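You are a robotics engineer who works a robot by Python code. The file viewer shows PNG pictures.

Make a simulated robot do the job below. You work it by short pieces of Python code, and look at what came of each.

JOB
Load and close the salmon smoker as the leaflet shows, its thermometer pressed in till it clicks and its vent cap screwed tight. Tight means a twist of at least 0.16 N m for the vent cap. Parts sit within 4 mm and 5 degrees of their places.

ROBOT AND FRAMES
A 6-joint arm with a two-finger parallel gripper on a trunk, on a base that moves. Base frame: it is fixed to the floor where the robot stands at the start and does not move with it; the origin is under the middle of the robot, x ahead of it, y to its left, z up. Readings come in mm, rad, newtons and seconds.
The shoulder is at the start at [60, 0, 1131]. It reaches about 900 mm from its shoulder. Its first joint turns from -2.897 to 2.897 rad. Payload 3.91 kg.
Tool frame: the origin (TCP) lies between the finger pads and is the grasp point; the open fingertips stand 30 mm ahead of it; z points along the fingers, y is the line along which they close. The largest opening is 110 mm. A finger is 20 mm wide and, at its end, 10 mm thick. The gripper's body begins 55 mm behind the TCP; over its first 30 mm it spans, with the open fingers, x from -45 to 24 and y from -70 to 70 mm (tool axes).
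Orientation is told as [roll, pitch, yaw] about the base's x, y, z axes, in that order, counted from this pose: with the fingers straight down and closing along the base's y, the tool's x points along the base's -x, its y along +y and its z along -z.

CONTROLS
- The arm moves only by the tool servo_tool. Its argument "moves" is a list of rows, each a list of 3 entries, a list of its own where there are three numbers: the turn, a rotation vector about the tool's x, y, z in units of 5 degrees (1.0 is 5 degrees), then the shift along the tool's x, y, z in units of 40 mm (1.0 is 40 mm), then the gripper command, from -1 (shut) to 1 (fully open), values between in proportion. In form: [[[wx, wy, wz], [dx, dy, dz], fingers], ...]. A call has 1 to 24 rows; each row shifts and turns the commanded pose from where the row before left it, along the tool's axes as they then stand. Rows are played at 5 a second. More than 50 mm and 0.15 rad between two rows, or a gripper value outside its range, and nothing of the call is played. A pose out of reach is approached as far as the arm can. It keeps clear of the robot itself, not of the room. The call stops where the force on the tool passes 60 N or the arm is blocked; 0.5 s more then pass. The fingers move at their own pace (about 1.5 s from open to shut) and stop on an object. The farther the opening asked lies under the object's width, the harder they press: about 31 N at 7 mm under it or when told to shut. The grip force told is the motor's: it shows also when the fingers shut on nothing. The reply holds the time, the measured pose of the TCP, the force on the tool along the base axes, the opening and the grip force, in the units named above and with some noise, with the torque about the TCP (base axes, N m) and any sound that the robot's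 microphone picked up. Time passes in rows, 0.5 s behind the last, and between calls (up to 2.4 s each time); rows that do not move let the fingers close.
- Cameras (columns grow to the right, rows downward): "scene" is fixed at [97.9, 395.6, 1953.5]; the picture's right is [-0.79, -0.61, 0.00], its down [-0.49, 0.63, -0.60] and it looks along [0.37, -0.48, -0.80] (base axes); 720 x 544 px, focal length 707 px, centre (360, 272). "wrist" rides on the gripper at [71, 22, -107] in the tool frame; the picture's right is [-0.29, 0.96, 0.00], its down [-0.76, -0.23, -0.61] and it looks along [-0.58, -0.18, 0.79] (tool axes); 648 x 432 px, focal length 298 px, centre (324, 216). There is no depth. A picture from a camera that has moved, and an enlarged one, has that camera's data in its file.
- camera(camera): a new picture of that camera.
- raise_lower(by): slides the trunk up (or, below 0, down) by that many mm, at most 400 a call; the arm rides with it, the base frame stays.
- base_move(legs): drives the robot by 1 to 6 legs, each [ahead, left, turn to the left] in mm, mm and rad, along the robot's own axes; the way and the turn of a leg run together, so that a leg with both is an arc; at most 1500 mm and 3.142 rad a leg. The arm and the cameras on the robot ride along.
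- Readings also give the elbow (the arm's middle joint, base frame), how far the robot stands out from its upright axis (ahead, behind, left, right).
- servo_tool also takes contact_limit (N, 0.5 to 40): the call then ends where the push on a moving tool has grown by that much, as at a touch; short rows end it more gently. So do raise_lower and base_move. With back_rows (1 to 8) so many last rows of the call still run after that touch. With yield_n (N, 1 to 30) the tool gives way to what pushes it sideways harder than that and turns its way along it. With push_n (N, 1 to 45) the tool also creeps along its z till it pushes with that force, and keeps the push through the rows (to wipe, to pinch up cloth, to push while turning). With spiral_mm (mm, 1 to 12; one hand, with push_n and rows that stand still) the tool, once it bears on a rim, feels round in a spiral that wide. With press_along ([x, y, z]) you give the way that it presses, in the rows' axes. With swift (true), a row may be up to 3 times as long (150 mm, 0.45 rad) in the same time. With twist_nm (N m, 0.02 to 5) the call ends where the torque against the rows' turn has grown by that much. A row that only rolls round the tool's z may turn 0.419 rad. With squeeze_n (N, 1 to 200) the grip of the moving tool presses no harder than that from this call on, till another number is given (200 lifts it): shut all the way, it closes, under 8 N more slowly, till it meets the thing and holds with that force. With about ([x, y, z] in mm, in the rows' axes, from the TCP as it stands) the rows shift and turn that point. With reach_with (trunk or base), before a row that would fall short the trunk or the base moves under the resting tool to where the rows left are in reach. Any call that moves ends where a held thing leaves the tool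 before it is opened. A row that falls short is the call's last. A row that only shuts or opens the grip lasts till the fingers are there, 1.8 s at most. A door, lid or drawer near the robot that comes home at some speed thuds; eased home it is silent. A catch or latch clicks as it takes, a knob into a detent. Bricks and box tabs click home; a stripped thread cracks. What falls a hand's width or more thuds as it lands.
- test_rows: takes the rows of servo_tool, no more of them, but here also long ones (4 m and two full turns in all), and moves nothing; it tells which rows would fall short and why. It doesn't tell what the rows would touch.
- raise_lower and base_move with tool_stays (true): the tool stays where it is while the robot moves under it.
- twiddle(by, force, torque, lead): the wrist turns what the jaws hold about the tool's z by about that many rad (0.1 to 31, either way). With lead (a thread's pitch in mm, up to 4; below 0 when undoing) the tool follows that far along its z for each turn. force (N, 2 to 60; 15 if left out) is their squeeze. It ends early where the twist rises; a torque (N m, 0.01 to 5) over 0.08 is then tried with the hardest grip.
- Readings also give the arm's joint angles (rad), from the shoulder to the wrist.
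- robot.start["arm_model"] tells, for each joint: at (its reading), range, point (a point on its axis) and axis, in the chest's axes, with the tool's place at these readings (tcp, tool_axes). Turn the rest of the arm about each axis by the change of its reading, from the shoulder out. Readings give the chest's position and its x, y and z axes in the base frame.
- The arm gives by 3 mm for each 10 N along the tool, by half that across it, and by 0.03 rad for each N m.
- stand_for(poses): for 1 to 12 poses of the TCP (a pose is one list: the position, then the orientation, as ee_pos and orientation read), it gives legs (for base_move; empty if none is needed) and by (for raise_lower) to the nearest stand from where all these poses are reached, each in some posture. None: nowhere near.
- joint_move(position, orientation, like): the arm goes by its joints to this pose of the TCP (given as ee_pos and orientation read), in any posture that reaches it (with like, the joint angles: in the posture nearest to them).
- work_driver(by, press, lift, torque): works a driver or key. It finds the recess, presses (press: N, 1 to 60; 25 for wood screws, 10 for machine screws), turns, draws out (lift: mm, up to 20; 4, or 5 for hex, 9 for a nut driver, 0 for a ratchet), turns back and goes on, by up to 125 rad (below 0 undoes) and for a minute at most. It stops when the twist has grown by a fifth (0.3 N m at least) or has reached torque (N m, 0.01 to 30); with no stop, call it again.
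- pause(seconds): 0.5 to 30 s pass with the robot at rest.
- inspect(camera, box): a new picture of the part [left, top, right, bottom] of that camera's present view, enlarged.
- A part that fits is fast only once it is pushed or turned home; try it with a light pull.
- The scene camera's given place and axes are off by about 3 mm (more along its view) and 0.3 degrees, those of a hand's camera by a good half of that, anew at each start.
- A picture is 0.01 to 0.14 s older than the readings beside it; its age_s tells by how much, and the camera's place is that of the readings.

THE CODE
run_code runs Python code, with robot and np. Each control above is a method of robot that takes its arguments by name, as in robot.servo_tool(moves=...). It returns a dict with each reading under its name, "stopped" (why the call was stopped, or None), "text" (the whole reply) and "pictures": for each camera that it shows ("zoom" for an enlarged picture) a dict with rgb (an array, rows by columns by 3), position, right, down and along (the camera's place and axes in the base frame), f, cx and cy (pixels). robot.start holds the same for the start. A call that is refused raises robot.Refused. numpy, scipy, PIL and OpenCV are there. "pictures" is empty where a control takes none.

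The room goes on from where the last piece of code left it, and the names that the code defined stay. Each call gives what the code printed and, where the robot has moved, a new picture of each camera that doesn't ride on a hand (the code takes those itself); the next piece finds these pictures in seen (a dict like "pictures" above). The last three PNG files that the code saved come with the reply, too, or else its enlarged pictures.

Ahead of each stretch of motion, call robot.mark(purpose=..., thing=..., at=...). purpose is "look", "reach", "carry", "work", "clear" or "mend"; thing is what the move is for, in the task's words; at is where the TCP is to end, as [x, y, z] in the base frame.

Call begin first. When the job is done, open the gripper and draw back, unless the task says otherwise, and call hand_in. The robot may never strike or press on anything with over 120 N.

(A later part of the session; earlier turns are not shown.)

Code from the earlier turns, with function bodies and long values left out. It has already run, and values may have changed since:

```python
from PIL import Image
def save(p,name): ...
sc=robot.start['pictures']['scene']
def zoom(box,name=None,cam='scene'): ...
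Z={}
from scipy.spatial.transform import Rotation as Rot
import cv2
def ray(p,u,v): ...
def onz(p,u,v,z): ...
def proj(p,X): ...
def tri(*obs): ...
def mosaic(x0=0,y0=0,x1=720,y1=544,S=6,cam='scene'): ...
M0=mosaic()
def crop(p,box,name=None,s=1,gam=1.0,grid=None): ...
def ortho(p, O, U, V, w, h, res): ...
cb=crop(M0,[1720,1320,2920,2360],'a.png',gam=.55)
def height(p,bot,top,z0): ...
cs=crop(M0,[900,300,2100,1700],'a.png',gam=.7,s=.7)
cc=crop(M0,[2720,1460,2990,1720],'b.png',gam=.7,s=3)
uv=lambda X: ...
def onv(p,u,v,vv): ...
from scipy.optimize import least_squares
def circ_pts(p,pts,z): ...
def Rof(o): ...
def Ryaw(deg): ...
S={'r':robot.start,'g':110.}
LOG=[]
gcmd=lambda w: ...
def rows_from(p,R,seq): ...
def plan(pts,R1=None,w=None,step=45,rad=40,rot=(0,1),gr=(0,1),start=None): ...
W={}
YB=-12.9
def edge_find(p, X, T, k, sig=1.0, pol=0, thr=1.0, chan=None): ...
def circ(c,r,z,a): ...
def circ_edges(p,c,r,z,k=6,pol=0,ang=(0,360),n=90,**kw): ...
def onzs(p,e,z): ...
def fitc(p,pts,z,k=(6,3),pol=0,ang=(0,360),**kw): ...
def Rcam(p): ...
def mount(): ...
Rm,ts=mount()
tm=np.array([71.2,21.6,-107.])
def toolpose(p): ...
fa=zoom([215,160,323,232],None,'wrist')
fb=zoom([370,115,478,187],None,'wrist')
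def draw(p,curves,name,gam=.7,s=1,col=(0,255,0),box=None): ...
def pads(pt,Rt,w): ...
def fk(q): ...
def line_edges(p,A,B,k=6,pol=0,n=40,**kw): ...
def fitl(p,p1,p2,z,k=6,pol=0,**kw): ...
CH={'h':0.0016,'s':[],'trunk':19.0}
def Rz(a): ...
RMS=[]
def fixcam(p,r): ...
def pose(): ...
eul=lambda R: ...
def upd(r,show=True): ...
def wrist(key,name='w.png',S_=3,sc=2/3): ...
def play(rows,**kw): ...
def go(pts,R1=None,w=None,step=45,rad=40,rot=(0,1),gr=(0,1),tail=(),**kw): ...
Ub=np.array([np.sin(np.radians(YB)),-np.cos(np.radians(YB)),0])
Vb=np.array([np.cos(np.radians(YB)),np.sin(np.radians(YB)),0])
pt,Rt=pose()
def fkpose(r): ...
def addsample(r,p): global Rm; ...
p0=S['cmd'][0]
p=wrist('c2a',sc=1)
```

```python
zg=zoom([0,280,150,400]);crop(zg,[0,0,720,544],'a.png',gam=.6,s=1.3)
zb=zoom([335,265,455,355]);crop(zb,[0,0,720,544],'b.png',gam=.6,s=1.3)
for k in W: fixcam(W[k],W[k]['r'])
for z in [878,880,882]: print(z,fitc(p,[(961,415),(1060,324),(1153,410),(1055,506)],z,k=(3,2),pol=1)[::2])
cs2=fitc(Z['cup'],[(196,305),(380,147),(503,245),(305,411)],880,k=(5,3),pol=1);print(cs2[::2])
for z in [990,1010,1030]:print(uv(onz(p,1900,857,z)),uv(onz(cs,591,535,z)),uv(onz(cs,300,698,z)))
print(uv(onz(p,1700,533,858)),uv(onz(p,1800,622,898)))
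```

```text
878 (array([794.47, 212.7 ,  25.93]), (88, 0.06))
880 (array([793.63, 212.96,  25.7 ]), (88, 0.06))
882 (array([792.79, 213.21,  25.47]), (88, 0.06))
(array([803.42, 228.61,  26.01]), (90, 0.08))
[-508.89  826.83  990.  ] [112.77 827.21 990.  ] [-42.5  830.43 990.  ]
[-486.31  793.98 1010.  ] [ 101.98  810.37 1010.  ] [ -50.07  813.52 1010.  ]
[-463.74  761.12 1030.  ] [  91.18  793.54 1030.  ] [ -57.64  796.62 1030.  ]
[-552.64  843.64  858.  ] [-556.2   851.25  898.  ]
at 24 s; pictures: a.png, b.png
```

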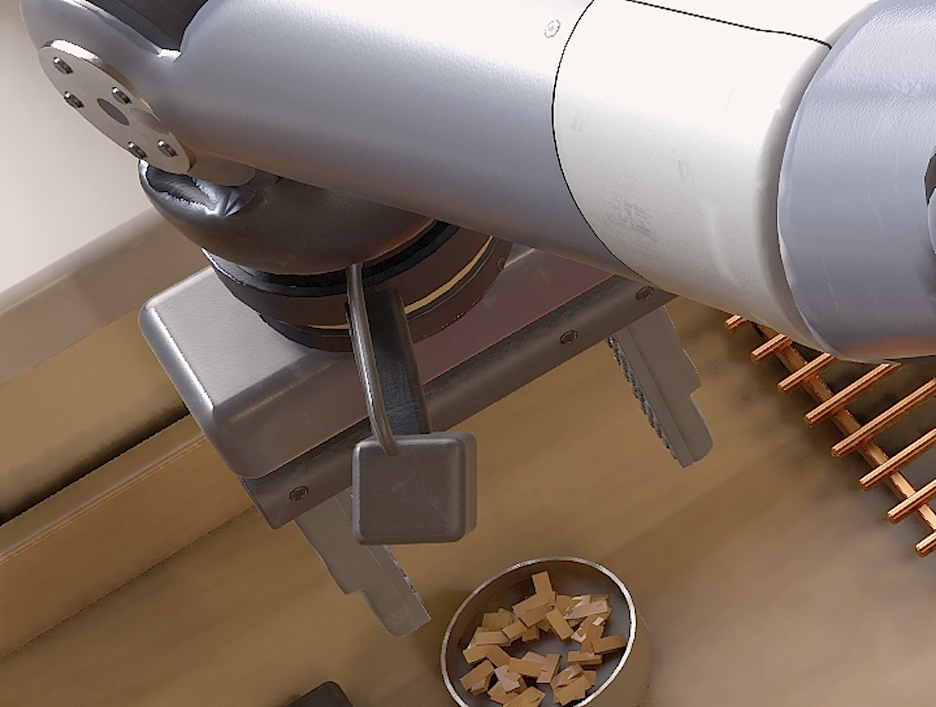

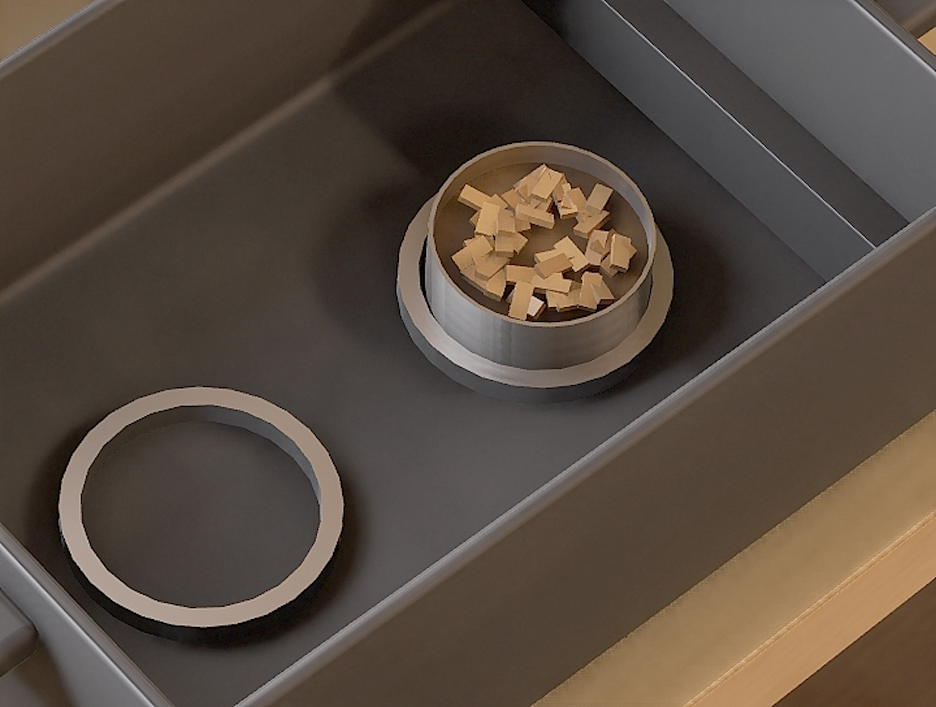

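```python
SC0=(np.array(sc['position']),Rcam(sc));Rm0=Rm.copy();tm0=np.array([71.2,21.6,-107.])
OB=[];PT=[];FE={};PF={};TP=[]
def norm_(p,e): e=np.atleast_2d(np.array(e,float));return np.c_[(e[:,0]-p['cx'])/p['f'],(e[:,1]-p['cy'])/p['f'],np.ones(len(e))]
def addc(view,p,cn,rn,zn,pts,z,**kw):
    c,e,q=fitc(p,pts,z,**kw);OB.append((view,norm_(p,e[::3]),cn,rn,zn))
    FE.setdefault(cn+'x',c[0]);FE.setdefault(cn+'y',c[1]);FE.setdefault(rn,c[2]);FE.setdefault(zn,z);print(view,cn,rn,c,q)
def addp(name,*obs):
    X,e=tri(*[(p,u,v) for _,p,u,v in obs]);PF[name]=X
    for vw,p,u,v in obs: PT.append((vw,norm_(p,(u,v))[0],name))
a,b,c_,e_,g=[W[k] for k in('c1a','c1b','c1c','c1e','c2a')]
addc('c1a',a,'rR','ro','zr',[492.8,-268,33],870,pol=-1);addc('c1a',a,'rR','ri','zr',[492.8,-268,28],870,pol=1)
addc('c1b',b,'rR','ro','zr',[492.4,-268.3,33],870,pol=-1)
addc('c1e',e_,'rR','ri','zr',[(834,370),(955,265),(1089,360)],870,k=(4,2),pol=1,ang=(-20,145))
addc('c1a',a,'rL','ro','zr',[(1764,195),(1835,264),(1800,85),(1880,12),(1930,235)],870,pol=-1)
addc('s',cb,'rR','ro','zr',[(595,478),(700,393),(808,480),(705,567)],870,pol=-1);addc('s',cb,'rR','ri','zr',[(612,478),(700,406),(791,480),(705,552)],870,pol=1)
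addc('s',cb,'rL','ro','zr',[(335,657),(443,565),(554,657),(447,751)],870,pol=-1)
addc('c1a',a,'c0','rc','zc',[(837,325),(920,243),(1011,335),(930,420)],880,pol=1);addc('s',cc,'c0','rc','zc',[(163,330),(380,166),(645,370),(440,543)],880,pol=1)
addc('c1b',b,'c1','rc','zc',[(1115,495),(1150,420),(1260,369),(1340,405),(1360,470),(1150,568),(1200,585)],880,pol=1)
addc('c1c',c_,'c1','rc','zc',[468.6,-375.6,25.7],880,pol=1,ang=(-138,-68))
addc('c2a',g,'c2','rc','zc',[(961,415),(1060,324),(1153,410),(1055,506)],880,k=(3,2),pol=1);addc('s',Z['cup'],'c2','rc','zc',[(196,305),(380,147),(503,245),(305,411)],880,k=(5,3),pol=1)
addc('c2a',g,'hub','rh','zh',[(400,657),(428,640),(462,667),(437,687)],892,k=(4,2),pol=1);addc('s',Z['rack'],'hub','rh','zh',[(332,238),(355,218),(374,234),(351,254)],892,k=(4,2),pol=1)
addp('lidc',('c2a',g,188.5,407.5),('s',Z['lid'],421,18))
addp('post',('c1a',a,1790,735),('s',Z['tray'],361,216))
zg2=crop(zg,[0,0,720,544],s=1.3)
TP+=[('s',norm_(zg2,(431,618))[0],'c2a',(9.7,35.6,29.5),.7),('s',norm_(zg2,(684,467))[0],'c2a',(9.7,-35.6,29.5),.7)]
fa2=crop(fa,[0,0,648,432],s=1.5);fb2=crop(fb,[0,0,648,432],s=1.5)
TP+=[('c1a',norm_(fa2,(317,118))[0],'c1a',(9.7,-36.8,29.5),.4),('c1a',norm_(fa2,(455,376))[0],'c1a',(-9.7,-36.8,29.5),.4),('c1a',norm_(fb2,(200,166))[0],'c1a',(9.7,36.8,29.5),.4)]
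CAL={'m':np.zeros(6),'s':np.zeros(6),'v':{}}
def BA():
    views=sorted({o[0] for o in OB+PT+TP}-{'s'});fk_={v:fkpose(W[v]['r']) for v in views};fn=list(FE);pn=list(PF)
    def unpack(x):
        m,s=x[:6],x[6:12];vv={v:x[12+6*i:18+6*i] for i,v in enumerate(views)};j=12+6*len(views)
        f=dict(zip(fn,x[j:j+len(fn)]));j+=len(fn);pf={n:x[j+3*i:j+3*i+3] for i,n in enumerate(pn)}
        tool={v:(fk_[v][0]+vv[v][:3],Rot.from_rotvec(vv[v][3:],degrees=True).as_matrix()@fk_[v][1]) for v in views}
        Rmm=Rot.from_rotvec(m[3:],degrees=True).as_matrix()@Rm0
        cam={v:(t+R@(tm0+m[:3]),R@Rmm) for v,(t,R) in tool.items()};cam['s']=(SC0[0]+s[:3],Rot.from_rotvec(s[3:],degrees=True).as_matrix()@SC0[1])
        return m,s,vv,f,pf,tool,cam
    def res(x):
        m,s,vv,f,pf,tool,cam=unpack(x);r=[m/[2,2,2,.2,.2,.2],s/[5,5,7,.4,.4,.4]]+[v/[.5,.5,.5,.06,.06,.06] for v in vv.values()]
        for v,n,cn,rn,zn in OB:
            o,R=cam[v];d=n@R.T;X=o+d*((f[zn]-o[2])/d[:,2])[:,None]
            r.append((np.hypot(X[:,0]-f[cn+'x'],X[:,1]-f[cn+'y'])-f[rn])/(.6 if v=='s' else .3))
        for v,n,nm in PT:
            o,R=cam[v];q=R.T@(pf[nm]-o);r.append((q[:2]-n[:2]*q[2])/.4)
        for v,n,tv,X,sg in TP:
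            o,R=cam[v];q=R.T@(tool[tv][0]+tool[tv][1]@np.array(X)-o);r.append((q[:2]-n[:2]*q[2])/sg)
        return np.concatenate(r)
    x0=np.r_[CAL['m'],CAL['s'],np.zeros(6*len(views)),list(FE.values()),np.ravel(list(PF.values()))]
    s_=least_squares(res,x0,loss='soft_l1');m,s,vv,f,pf,tool,cam=unpack(s_.x);CAL.update(m=m,s=s,v=vv,cam=cam);FE.update(f);PF.update(pf)
    print('mount',m,'scene',s,'rms',s_.fun.std());print(vv);print({k:round(float(v),2) for k,v in f.items()},pf);print(s_.fun[-2*(len(PT)+len(TP)):])
BA()
```

```text
c1a rR ro [ 492.89 -268.89   32.98] (90, 0.07)
c1a rR ri [ 492.88 -268.87   27.92] (90, 0.1)
c1b rR ro [ 491.93 -268.98   32.92] (46, 0.09)
c1e rR ri [ 489.54 -268.96   27.91] (83, 0.08)
c1a rL ro [ 515.29 -167.29   33.09] (47, 0.08)
s rR ro [ 496.38 -250.59   32.81] (87, 0.13)
s rR ri [ 496.43 -250.55   27.9 ] (86, 0.13)
s rL ro [ 519.44 -149.62   32.9 ] (90, 0.12)
c1a c0 rc [ 430.87 -419.91   25.79] (70, 0.07)
s c0 rc [ 433.53 -399.64   25.66] (87, 0.1)
c1b c1 rc [ 469.94 -376.68   25.71] (70, 0.07)
c1c c1 rc [ 468.31 -375.73   25.55] (90, 0.04)
c2a c2 rc [793.63 212.96  25.7 ] (88, 0.06)
s c2 rc [803.42 228.61  26.01] (90, 0.08)
c2a hub rh [764.12  13.16   8.84] (90, 0.03)
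s hub rh [772.77  29.54   8.84] (90, 0.05)
mount [ 0.62  0.37 -1.58 -0.08  0.23 -0.07] scene [-0.3  -4.91 -3.13 -0.65  0.37  0.12] rms 0.26976895057770395
{'c1a': array([-0.52, -0.04, -0.11,  0.01,  0.03,  0.  ]), 'c1b': array([-0.04,  0.22, -0.1 ,  0.01, -0.  , -0.  ]), 'c1c': array([ 0.25, -0.38,  0.11, -0.  , -0.  , -0.  ]), 'c1e': array([ 0.26,  0.38, -0.09,  0.01, -0.  , -0.  ]), 'c2a': array([-0.05, -0.13,  0.23, -0.01, -0.  ,  0.  ])}
{'rRx': 490.76, 'rRy': -267.54, 'ro': 32.99, 'zr': 870.96, 'ri': 27.93, 'rLx': 513.12, 'rLy': -165.89, 'c0x': 429.12, 'c0y': -418.92, 'rc': 25.84, 'zc': 880.19, 'c1x': 469.32, 'c1y': -375.38, 'c2x': 792.78, 'c2y': 213.79, 'hubx': 762.55, 'huby': 16.01, 'rh': 8.76, 'zh': 894.9} {'lidc': array([674.  ,   5.35, 870.12]), 'post': array([ 698.82, -215.92,  903.39])}
[-0.01  0.05  0.    0.05 -0.02  0.32  0.07  0.31  1.01 -0.69 -1.3   0.69
  0.6  -0.19  0.02  0.6  -1.86  0.54]
at 24 s; pictures: none, as the robot has not moved
```

```python
def fixcam(p,r):
    pt,Rt=fkpose(r);m=CAL['m'];Rc=Rt@Rot.from_rotvec(m[3:],degrees=True).as_matrix()@Rm0
    p['raw']=p.get('raw',(p['position'],Rcam(p)));p['r']={k:v for k,v in r.items() if k!='pictures'}
    p.update(position=pt+Rt@(tm0+m[:3]),right=Rc[:,0],down=Rc[:,1],along=Rc[:,2],ee=(pt,Rt));return p
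def fixs(p):
    o,Rc=CAL['cam']['s'];p.update(position=o,right=Rc[:,0],down=Rc[:,1],along=Rc[:,2]);return p
def refix():
    for k in W: fixcam(W[k],W[k]['r'])
    for q in list(Z.values())+[M0,cb,cc,cs]: fixs(q)
refix()
robot.mark(purpose='reach',thing='second wood chip cup',at=[792.8,213.8,898.5])
r=go([[793.6,214,960],[793.6,214,925]],step=25,rad=30)
p=wrist('c2b');print(fitc(p,[792.8,213.8,25.8],880.2,k=(6,2),pol=1)[::2])
```

```text
t 26.2 fk [791.88 213.84 924.77] [ -0.02   0.21 -12.96] ee [793.1, 211.9, 925.5] F [-0.1, -0.9, -0.1] T [-0.02, -0.02, -0.02] w 71.2 0.0 trunk 19.0 stop None []
(array([792.6 , 214.33,  25.74]), (90, 0.04))
at 26 s; pictures: scene, w.png
```

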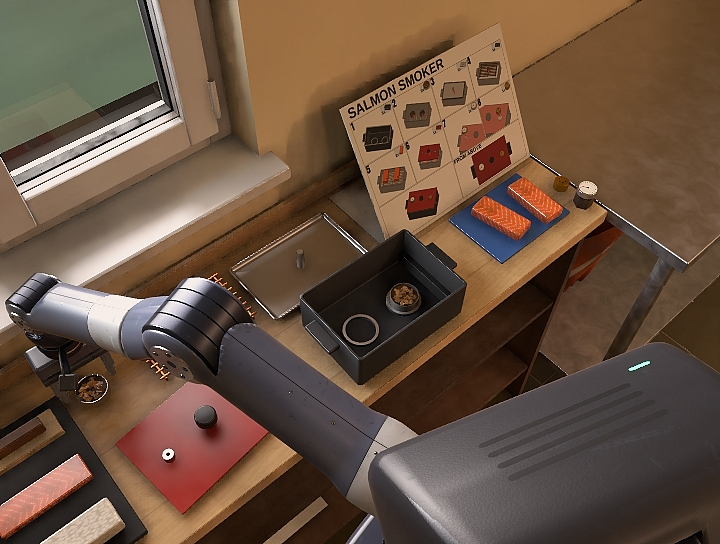

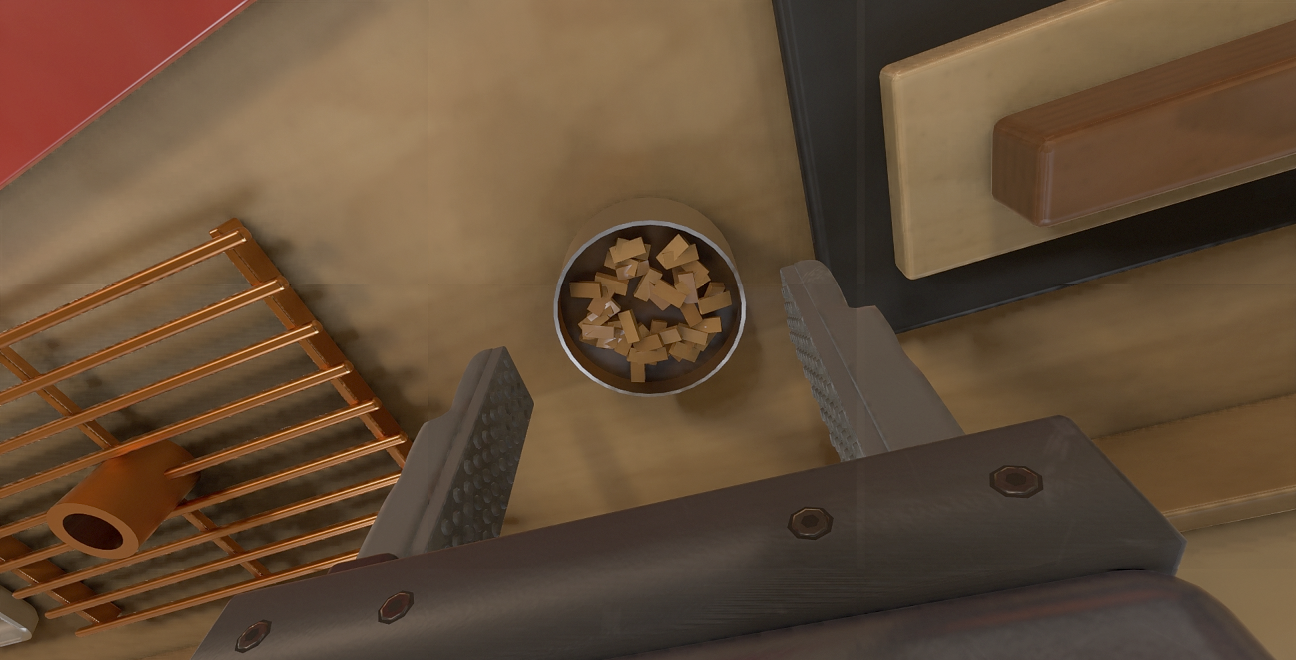

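```python
p0=S['cmd'][0]
go([p0+[.6,.4,-26.5]],step=12)
r=play([[[0,0,0],[0,0,0],gcmd(45)]])
zg2_=pose()[0][2]
if 50<r['grip_width']<55:
    p0=S['cmd'][0];T_=np.array([513.1+1,-165.9,0])
    robot.mark(purpose='carry',thing='second wood chip cup',at=[513.1,-165.9,904])
    go([p0+[-8,-8,75],[560,-40,1020],T_+[0,0,1020],T_+[0,0,940]],step=38,rad=40)
    p=wrist('c2c',sc=1)
```

```text
t 27.3 fk [792.65 214.04 898.88] [ -0.     0.16 -12.96] ee [793.5, 212.6, 899.6] F [0.2, 0.6, -0.2] T [0.0, 0.01, 0.0] w 71.2 0.1 trunk 19.0 stop None []
t 28.5 fk [792.96 213.73 899.09] [ -0.14   0.23 -12.92] ee [793.9, 212.6, 899.7] F [0.4, 0.4, 1.3] T [-0.05, -0.03, 0.03] w 52.2 30.8 trunk 19.0 stop None ['mean force: [0.03, 0.0, -0.02]']
t 33.2 fk [ 512.31 -167.26  940.21] [ -0.05   0.18 -12.83] ee [513.0, -168.8, 939.9] F [0.6, 0.0, -1.1] T [-0.03, 0.01, -0.01] w 52.2 30.3 trunk 19.0 stop None []
at 33 s; pictures: scene, w.png
```

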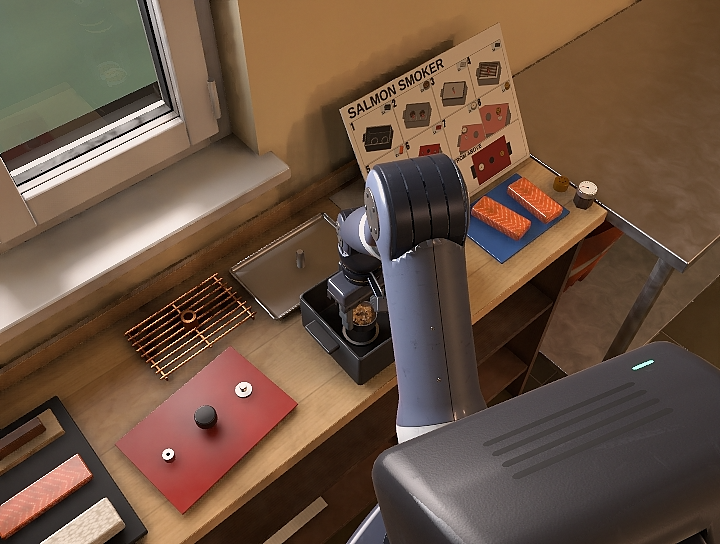

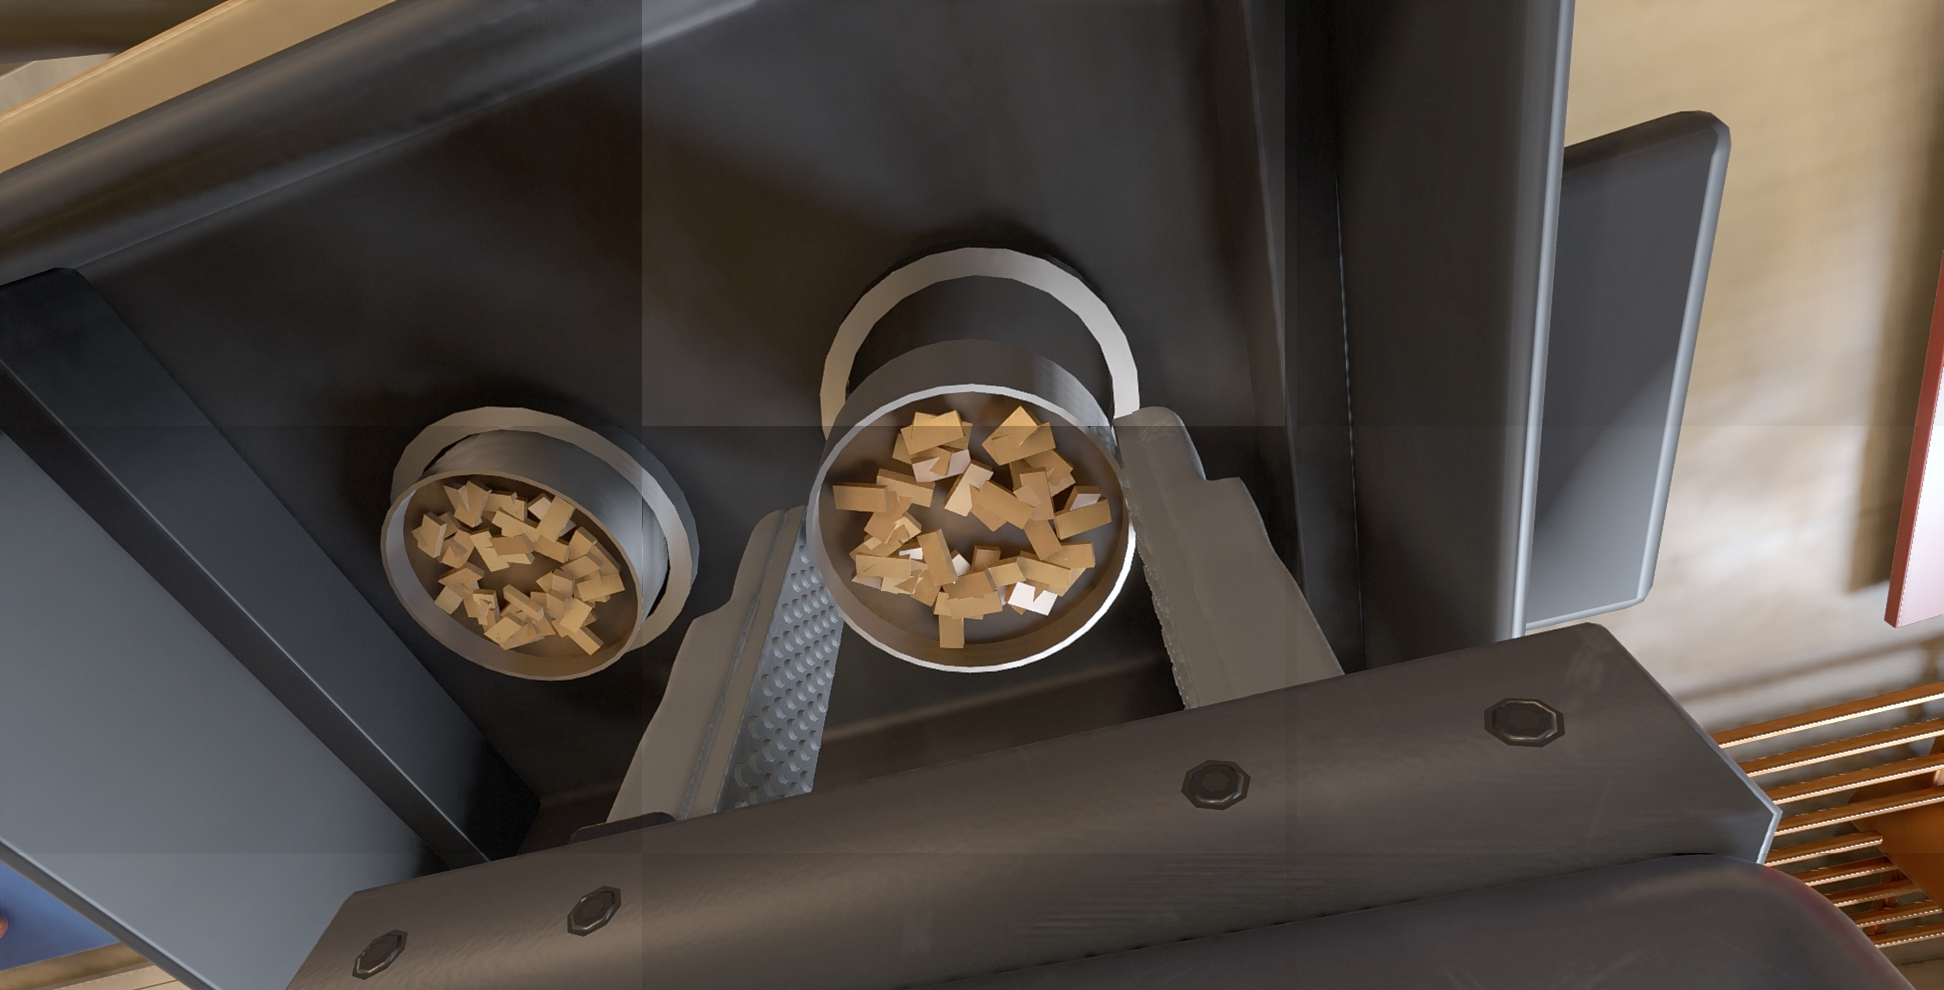

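```python
pt,Rt=pose()
addc('c2c',p,'rL','ro','zr',[513.1,-165.9,33],871,pol=-1,ang=(90,235),k=(8,3));addc('c2c',p,'rL','ri','zr',[513.1,-165.9,28],871,pol=1,ang=(100,225),k=(8,3))
addc('c2c',p,'rR','ro','zr',[490.8,-267.5,33],871,pol=-1,ang=(160,260),k=(8,3))
addc('c2b',W['c2b'],'c2','rc','zc',[792.8,213.8,25.8],880.2,k=(6,2),pol=1)
addc('c2b',W['c2b'],'hub','rh','zh',[(94,775),(125,768),(185,810),(160,827)],895,k=(4,2),pol=1)
BA();refix()
c=fitc(p,[(820,520),(972,392),(1128,520),(972,665)],pt[2]-18.9,k=(3,2),pol=1);print(c[::2],Rt.T@(np.r_[c[0][:2],pt[2]-18.9]-pt))
ro=fitc(p,[513.1,-165.9,33],FE['zr'],pol=-1,ang=(90,235),k=(8,3));print(ro[::2])
print('cup1 seated',fitc(p,[(387,540),(470,477),(640,600),(560,677)],886,k=(3,2),pol=1)[::2])
BC=np.array([(FE['rRx']+FE['rLx'])/2,(FE['rRy']+FE['rLy'])/2,0]);print(BC,np.degrees(np.arctan2(FE['rRx']-FE['rLx'],FE['rLy']-FE['rRy'])))
bx=lambda X:np.array([(X-BC)@Ub,(X-BC)@Vb,X[2]])
X,e=tri((W['c1e'],1392,577),(p,541,803),(cb,671,194));print(bx(X),e)
X,e=tri((W['c1c'],268*1.5,213*1.5),(W['c1d'],161*1.5,263*1.5),(p,64,268));print(bx(X),e)
```

```text
c2c rL ro [ 512.46 -165.16   33.07] (90, 0.07)
c2c rL ri [ 512.3  -165.09   27.89] (90, 0.07)
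c2c rR ro [ 490.29 -267.01   33.18] (60, 0.08)
c2b c2 rc [792.6  214.33  25.74] (90, 0.04)
c2b hub rh [762.48  17.93   8.74] (90, 0.05)
mount [ 0.66  0.12 -1.39 -0.12  0.19 -0.1 ] scene [-1.2  -4.53 -3.24 -0.66  0.34  0.12] rms 0.2705276546269545
{'c1a': array([-0.83, -0.01, -0.08,  0.01,  0.03,  0.01]), 'c1b': array([-0.22,  0.31, -0.18,  0.01, -0.  ,  0.  ]), 'c1c': array([ 0.29, -0.27,  0.06, -0.  , -0.  , -0.  ]), 'c1e': array([ 0.2 ,  0.52, -0.07,  0.01, -0.  , -0.  ]), 'c2a': array([-0.06,  0.09,  0.01,  0.01, -0.01,  0.01]), 'c2b': array([-0.05, -0.08,  0.43, -0.02, -0.  , -0.  ]), 'c2c': array([ 0.42, -0.49, -0.07,  0.  , -0.01, -0.02])}
{'rRx': 490.56, 'rRy': -267.47, 'ro': 33.01, 'zr': 870.82, 'ri': 27.96, 'rLx': 512.87, 'rLy': -165.73, 'c0x': 428.97, 'c0y': -418.98, 'rc': 25.85, 'zc': 879.89, 'c1x': 469.23, 'c1y': -375.37, 'c2x': 792.84, 'c2y': 213.98, 'hubx': 762.83, 'huby': 15.93, 'rh': 8.78, 'zh': 894.16} {'lidc': array([674.21,   5.28, 869.34]), 'post': array([ 698.6 , -215.75,  903.47])}
[-0.01  0.04  0.    0.04 -0.02  0.32  0.07  0.31  0.96 -0.73 -1.4   0.67
  0.71 -0.2   0.14  0.63 -1.5   0.49]
(array([ 512.4 , -167.26,   25.74]), (77, 0.07)) [-0.15  0.03 18.9 ]
(array([ 512.51, -165.27,   33.07]), (90, 0.07))
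cup1 seated (array([ 490.38, -268.18,   25.83]), (61, 0.06))
[ 501.71 -216.6     0.  ] -12.363005947705226
[131.96  98.   849.54] [8.42, 7.59, 6.16]
[108.02 -84.44 878.24] [3.66, 5.73, 9.36]
at 33 s; pictures: none, as the robot has not moved
```

```python
print(bx(onz(p,1298,560,888)),bx(onz(p,1358,560,888)),bx(onz(p,300,540,888)),bx(onz(p,200,568,888)))
p0=S['cmd'][0]
go([p0+[0,1.6,-24]],step=10)
p=wrist('c2d');pt,Rt=pose()
print(fitc(p,[(820,520),(972,392),(1128,520),(972,665)],pt[2]-19.3,k=(3,2),pol=1)[::2],fitc(p,[512.7,-165.5,33],FE['zr'],pol=-1,ang=(105,215),k=(8,3))[::2],fitc(p,[512.7,-165.5,28],FE['zr'],pol=1,ang=(105,215),k=(8,3))[::2])
```

```text
[-109.39   41.49  888.  ] [-121.43   45.09  888.  ] [ 87.64 -22.5  888.  ] [112.77 -22.94 888.  ]
t 34.3 fk [ 511.17 -164.12  915.34] [ -0.05   0.18 -12.83] ee [512.9, -165.4, 916.7] F [-0.1, -0.3, 0.1] T [-0.01, -0.02, 0.01] w 52.2 30.4 trunk 19.0 stop None []
(array([ 511.47, -164.25,   25.82]), (79, 0.07)) (array([ 512.17, -164.85,   32.95]), (90, 0.06)) (array([ 512.31, -164.85,   28.04]), (90, 0.07))
at 34 s; pictures: scene, w.png
```

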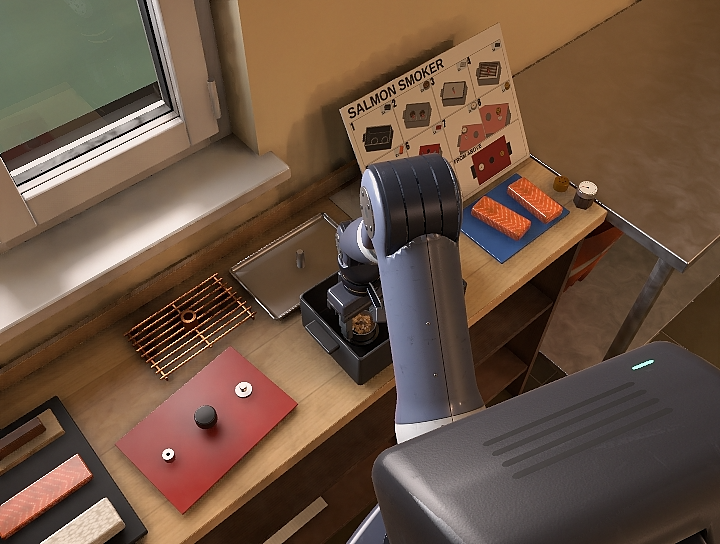

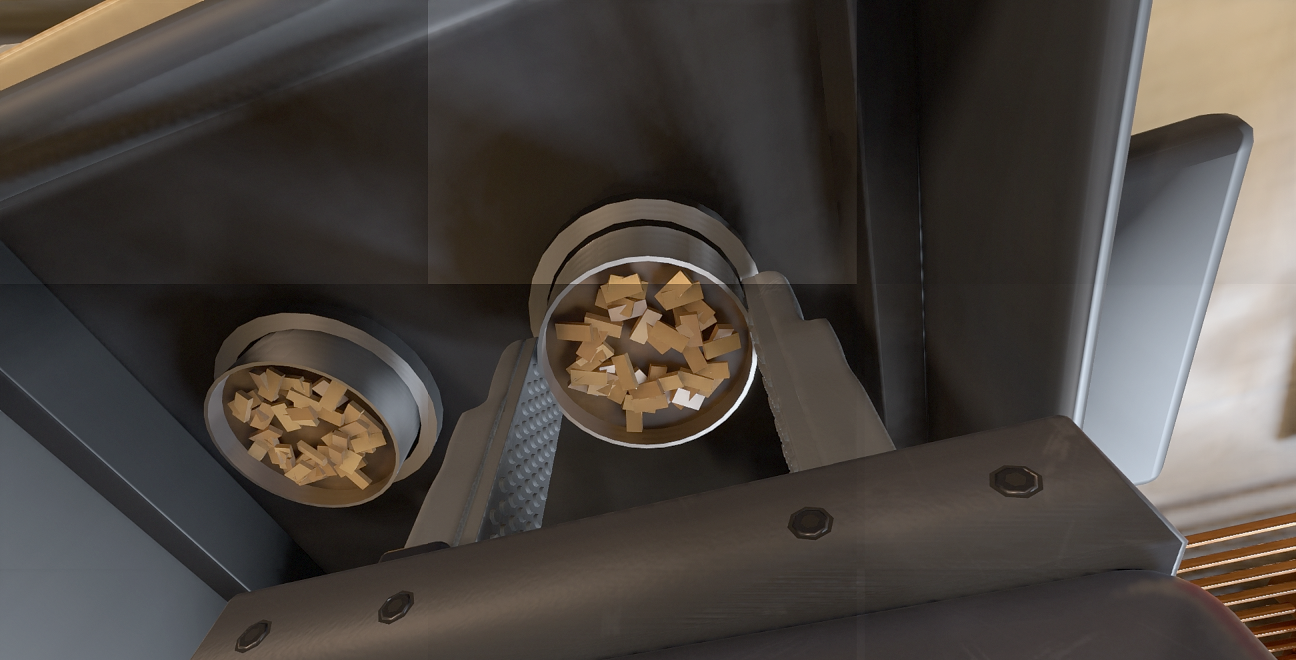

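```python
p0=S['cmd'][0]
r=go([p0+[.6,-.35,-2.5],p0+[.6,-.35,-13.5]],step=2.5,rad=1,contact_limit=4)
p=wrist('c2e')
```

```text
t 36.4 fk [ 512.24 -164.6   905.46] [ -0.01   0.09 -12.92] ee [512.9, -165.7, 905.2] F [0.0, 0.3, 1.4] T [0.0, 0.01, -0.03] w 52.2 30.1 trunk 19.0 stop stopped in row 8: the force on the tool changed by as much as was asked; the commanded pose now lies on the row's line, as far along as the tool got ["stopped in row 8: the force on the tool changed by as much as was asked; the commanded pose now lies on the row's line, as far along as the tool got"]
at 36 s; pictures: scene, w.png
```

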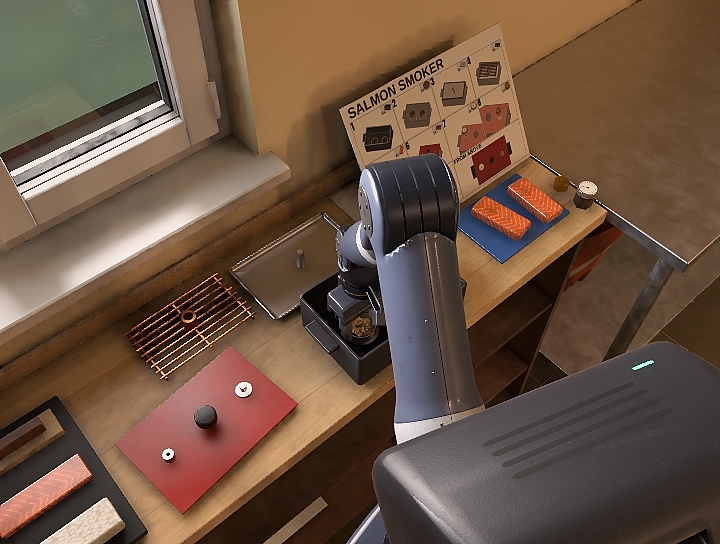

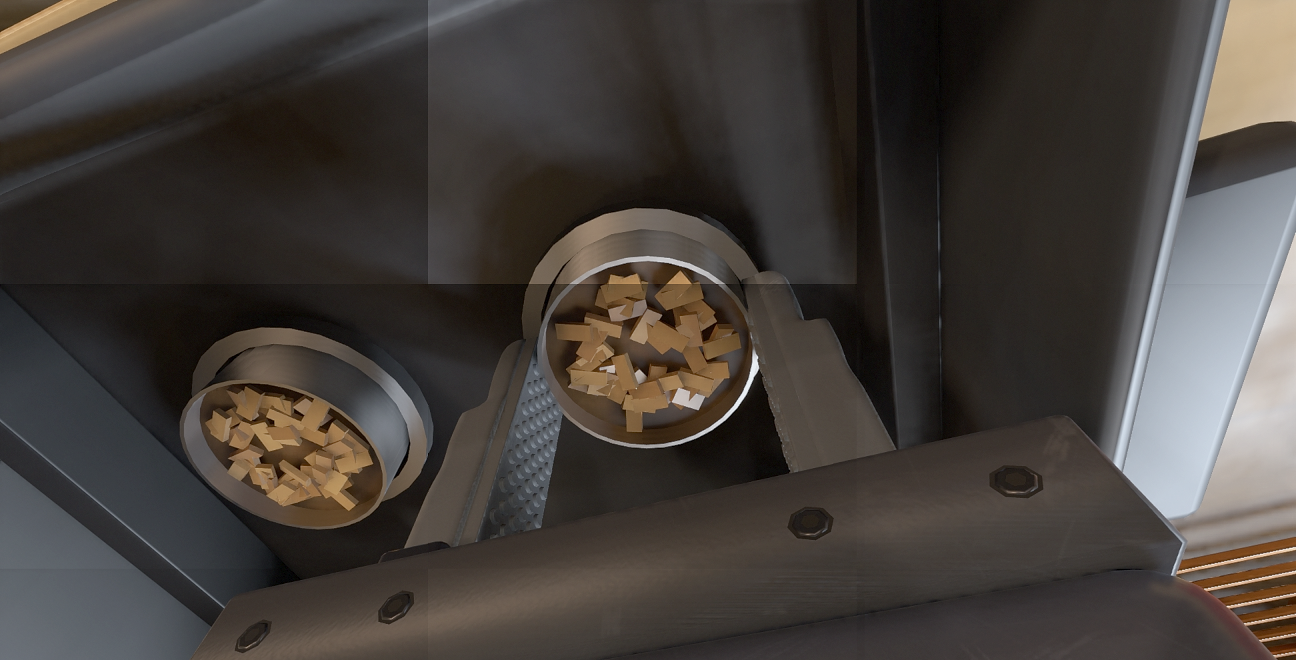

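```python
def frame(deg):
    t=np.radians(deg);return np.array([np.sin(t),-np.cos(t),0]),np.array([np.cos(t),np.sin(t),0])
def top(p,C,deg,z,hu,hv,res=4,gam=.55,grid=10):
    U_,V_=frame(deg);O=np.array([C[0],C[1],z])-hu*U_+hv*V_
    im=(255*(ortho(p,O,U_,-V_,2*hu,2*hv,res)/255.)**gam).astype(np.uint8)
    if grid:
        for u in range(-int(hu//grid)*grid,int(hu)+1,grid):
            for v in range(-int(hv//grid)*grid,int(hv)+1,grid):
                cv2.circle(im,(int(round((u+hu)*res-.5)),int(round((hv-v)*res-.5))),2 if u%50==0 and v%50==0 else 1,(0,255,0),-1)
    return im
YB=-12.45;Ub,Vb=frame(YB)
Image.fromarray(top(M0,BC,YB,948,160,105)).save('a.png')
Image.fromarray(top(M0,PF['post'],YB,868,160,105)).save('b.png')
Image.fromarray(top(M0,[FE['hubx'],FE['huby']],YB,872,130,90,res=5)).save('c.png')
for b_,t_ in [((439,992),(441,842)),((1047,552),(1082,385)),((95,630),(79,458)),((668,246),(671,194))]:
    B_,T_=height(cb,b_,t_,858 if b_[0]!=668 else 864);print(bx(B_),bx(T_))
```

```text
[-121.28  -81.15  858.  ] [-121.61  -80.86  943.22]
[123.38 -82.51 858.  ] [123.02 -81.99 945.35]
[-123.63   81.39  858.  ] [-123.49   81.3   948.79]
[108.77  79.71 864.  ] [108.42  80.07 890.91]
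at 36 s; pictures: a.png, b.png, c.png
```

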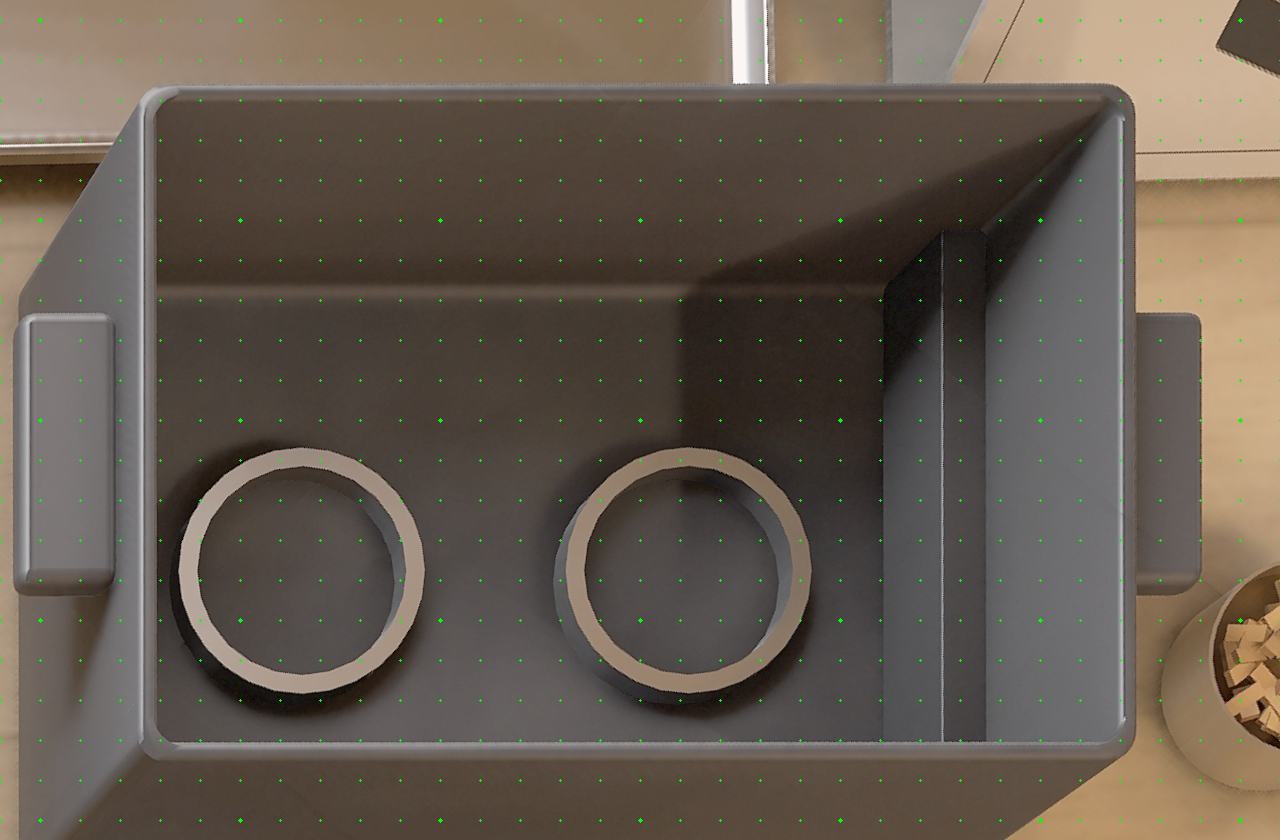

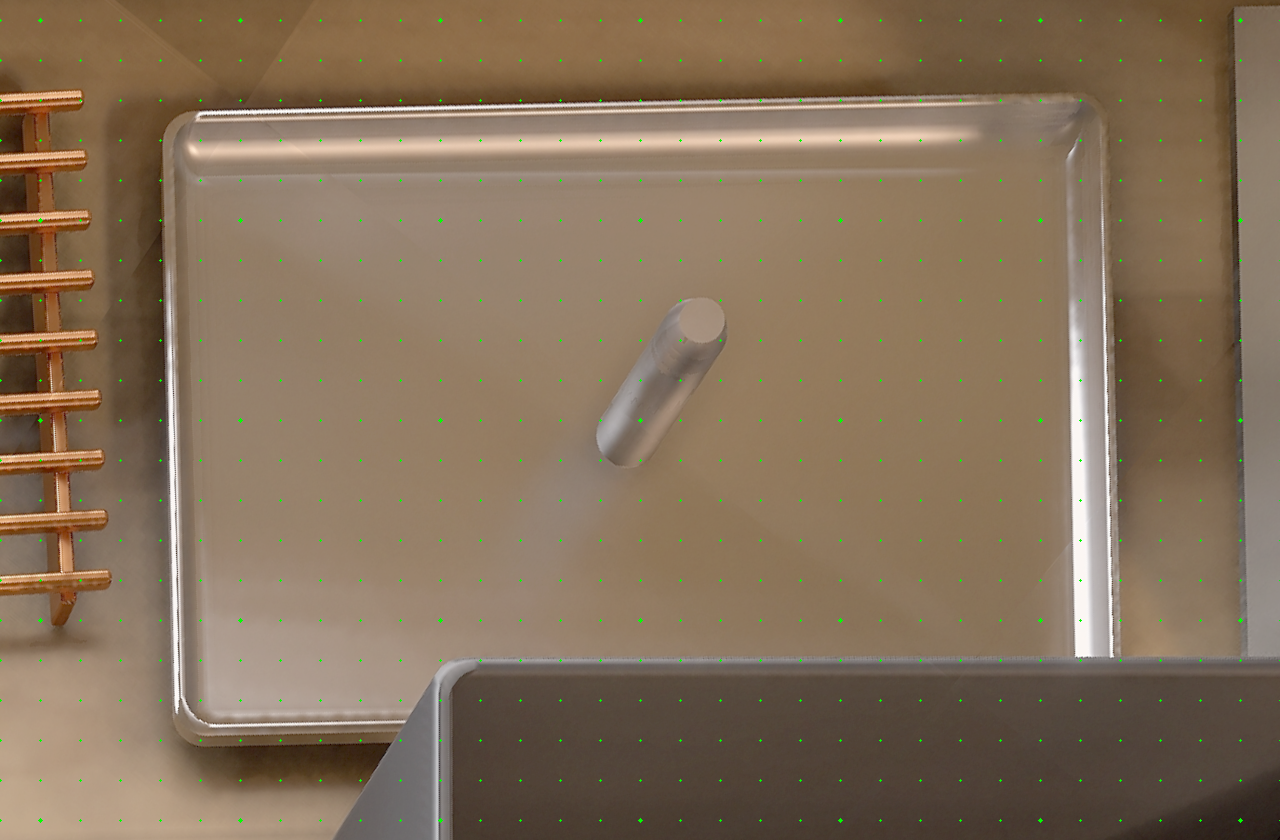

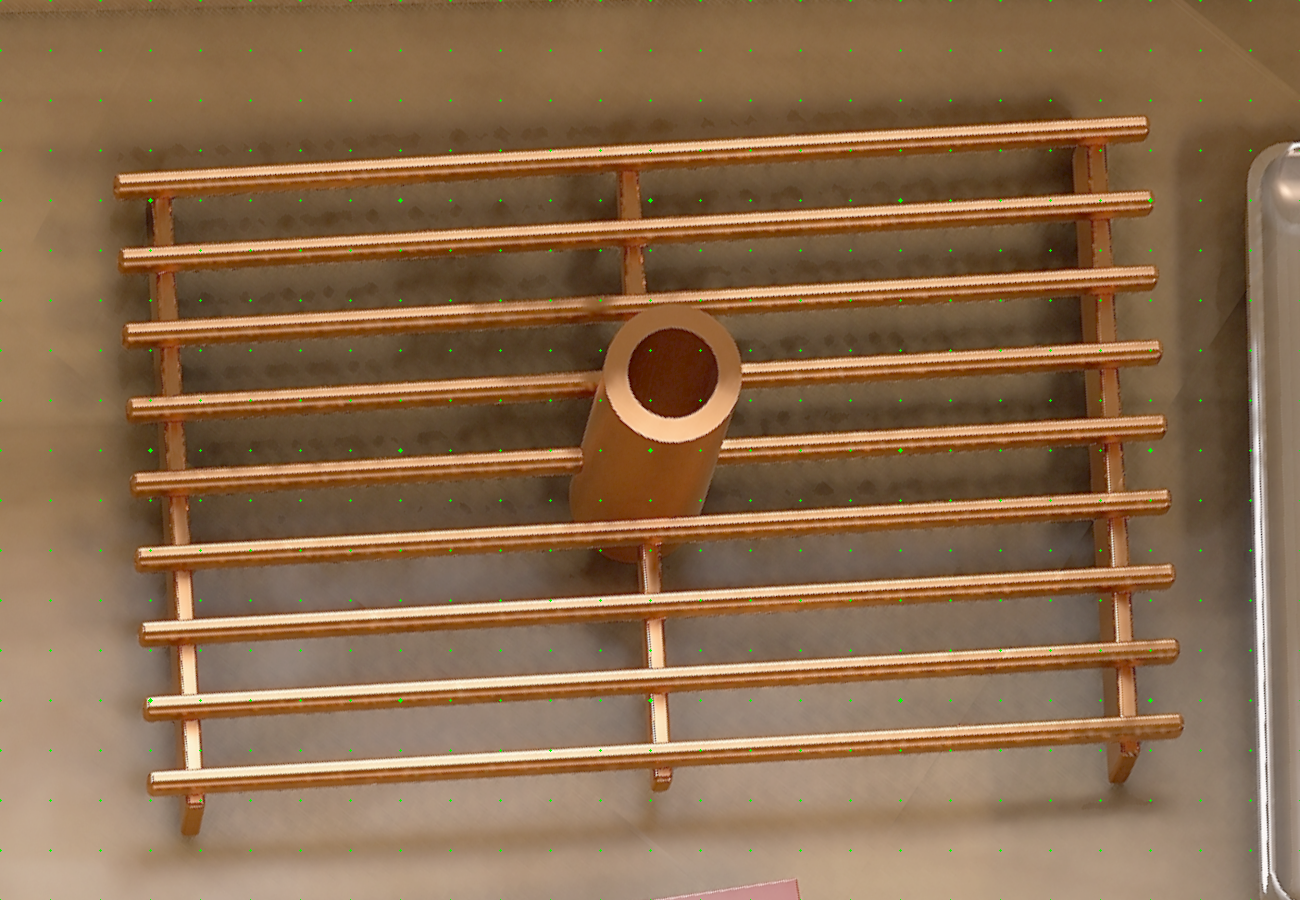

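```python
YB=-12.38;Ub,Vb=frame(YB)
p0=S['cmd'][0]
robot.mark(purpose='clear',thing='second wood chip cup',at=[p0[0],p0[1],1005])
play([[[0,0,0],[0,0,0],gcmd(66)]])
robot.mark(purpose='reach',thing='drip tray',at=[698.6,-215.8,899])
r=go([[p0[0],p0[1],1012],[699,-215.8,1012],[699,-215.8,950]],Ryaw(-11.3),40,step=36,rad=45,rot=(.25,.9),gr=(.25,.8))
p=wrist('ta',sc=1)
```

```text
t 37.0 fk [ 511.58 -164.49  905.  ] [  0.     0.28 -12.88] ee [513.3, -165.4, 905.2] F [0.3, 0.0, 0.2] T [-0.07, 0.03, -0.02] w 66.0 0.0 trunk 19.0 stop None ['mean force: [0.12, -0.22, 0.29]']
t 39.8 fk [ 700.22 -216.92  947.74] [  0.09   0.09 -11.24] ee [702.1, -218.4, 948.4] F [0.4, 0.1, -0.7] T [-0.04, -0.02, -0.03] w 41.7 0.1 trunk 19.0 stop None []
at 40 s; pictures: scene, w.png
```

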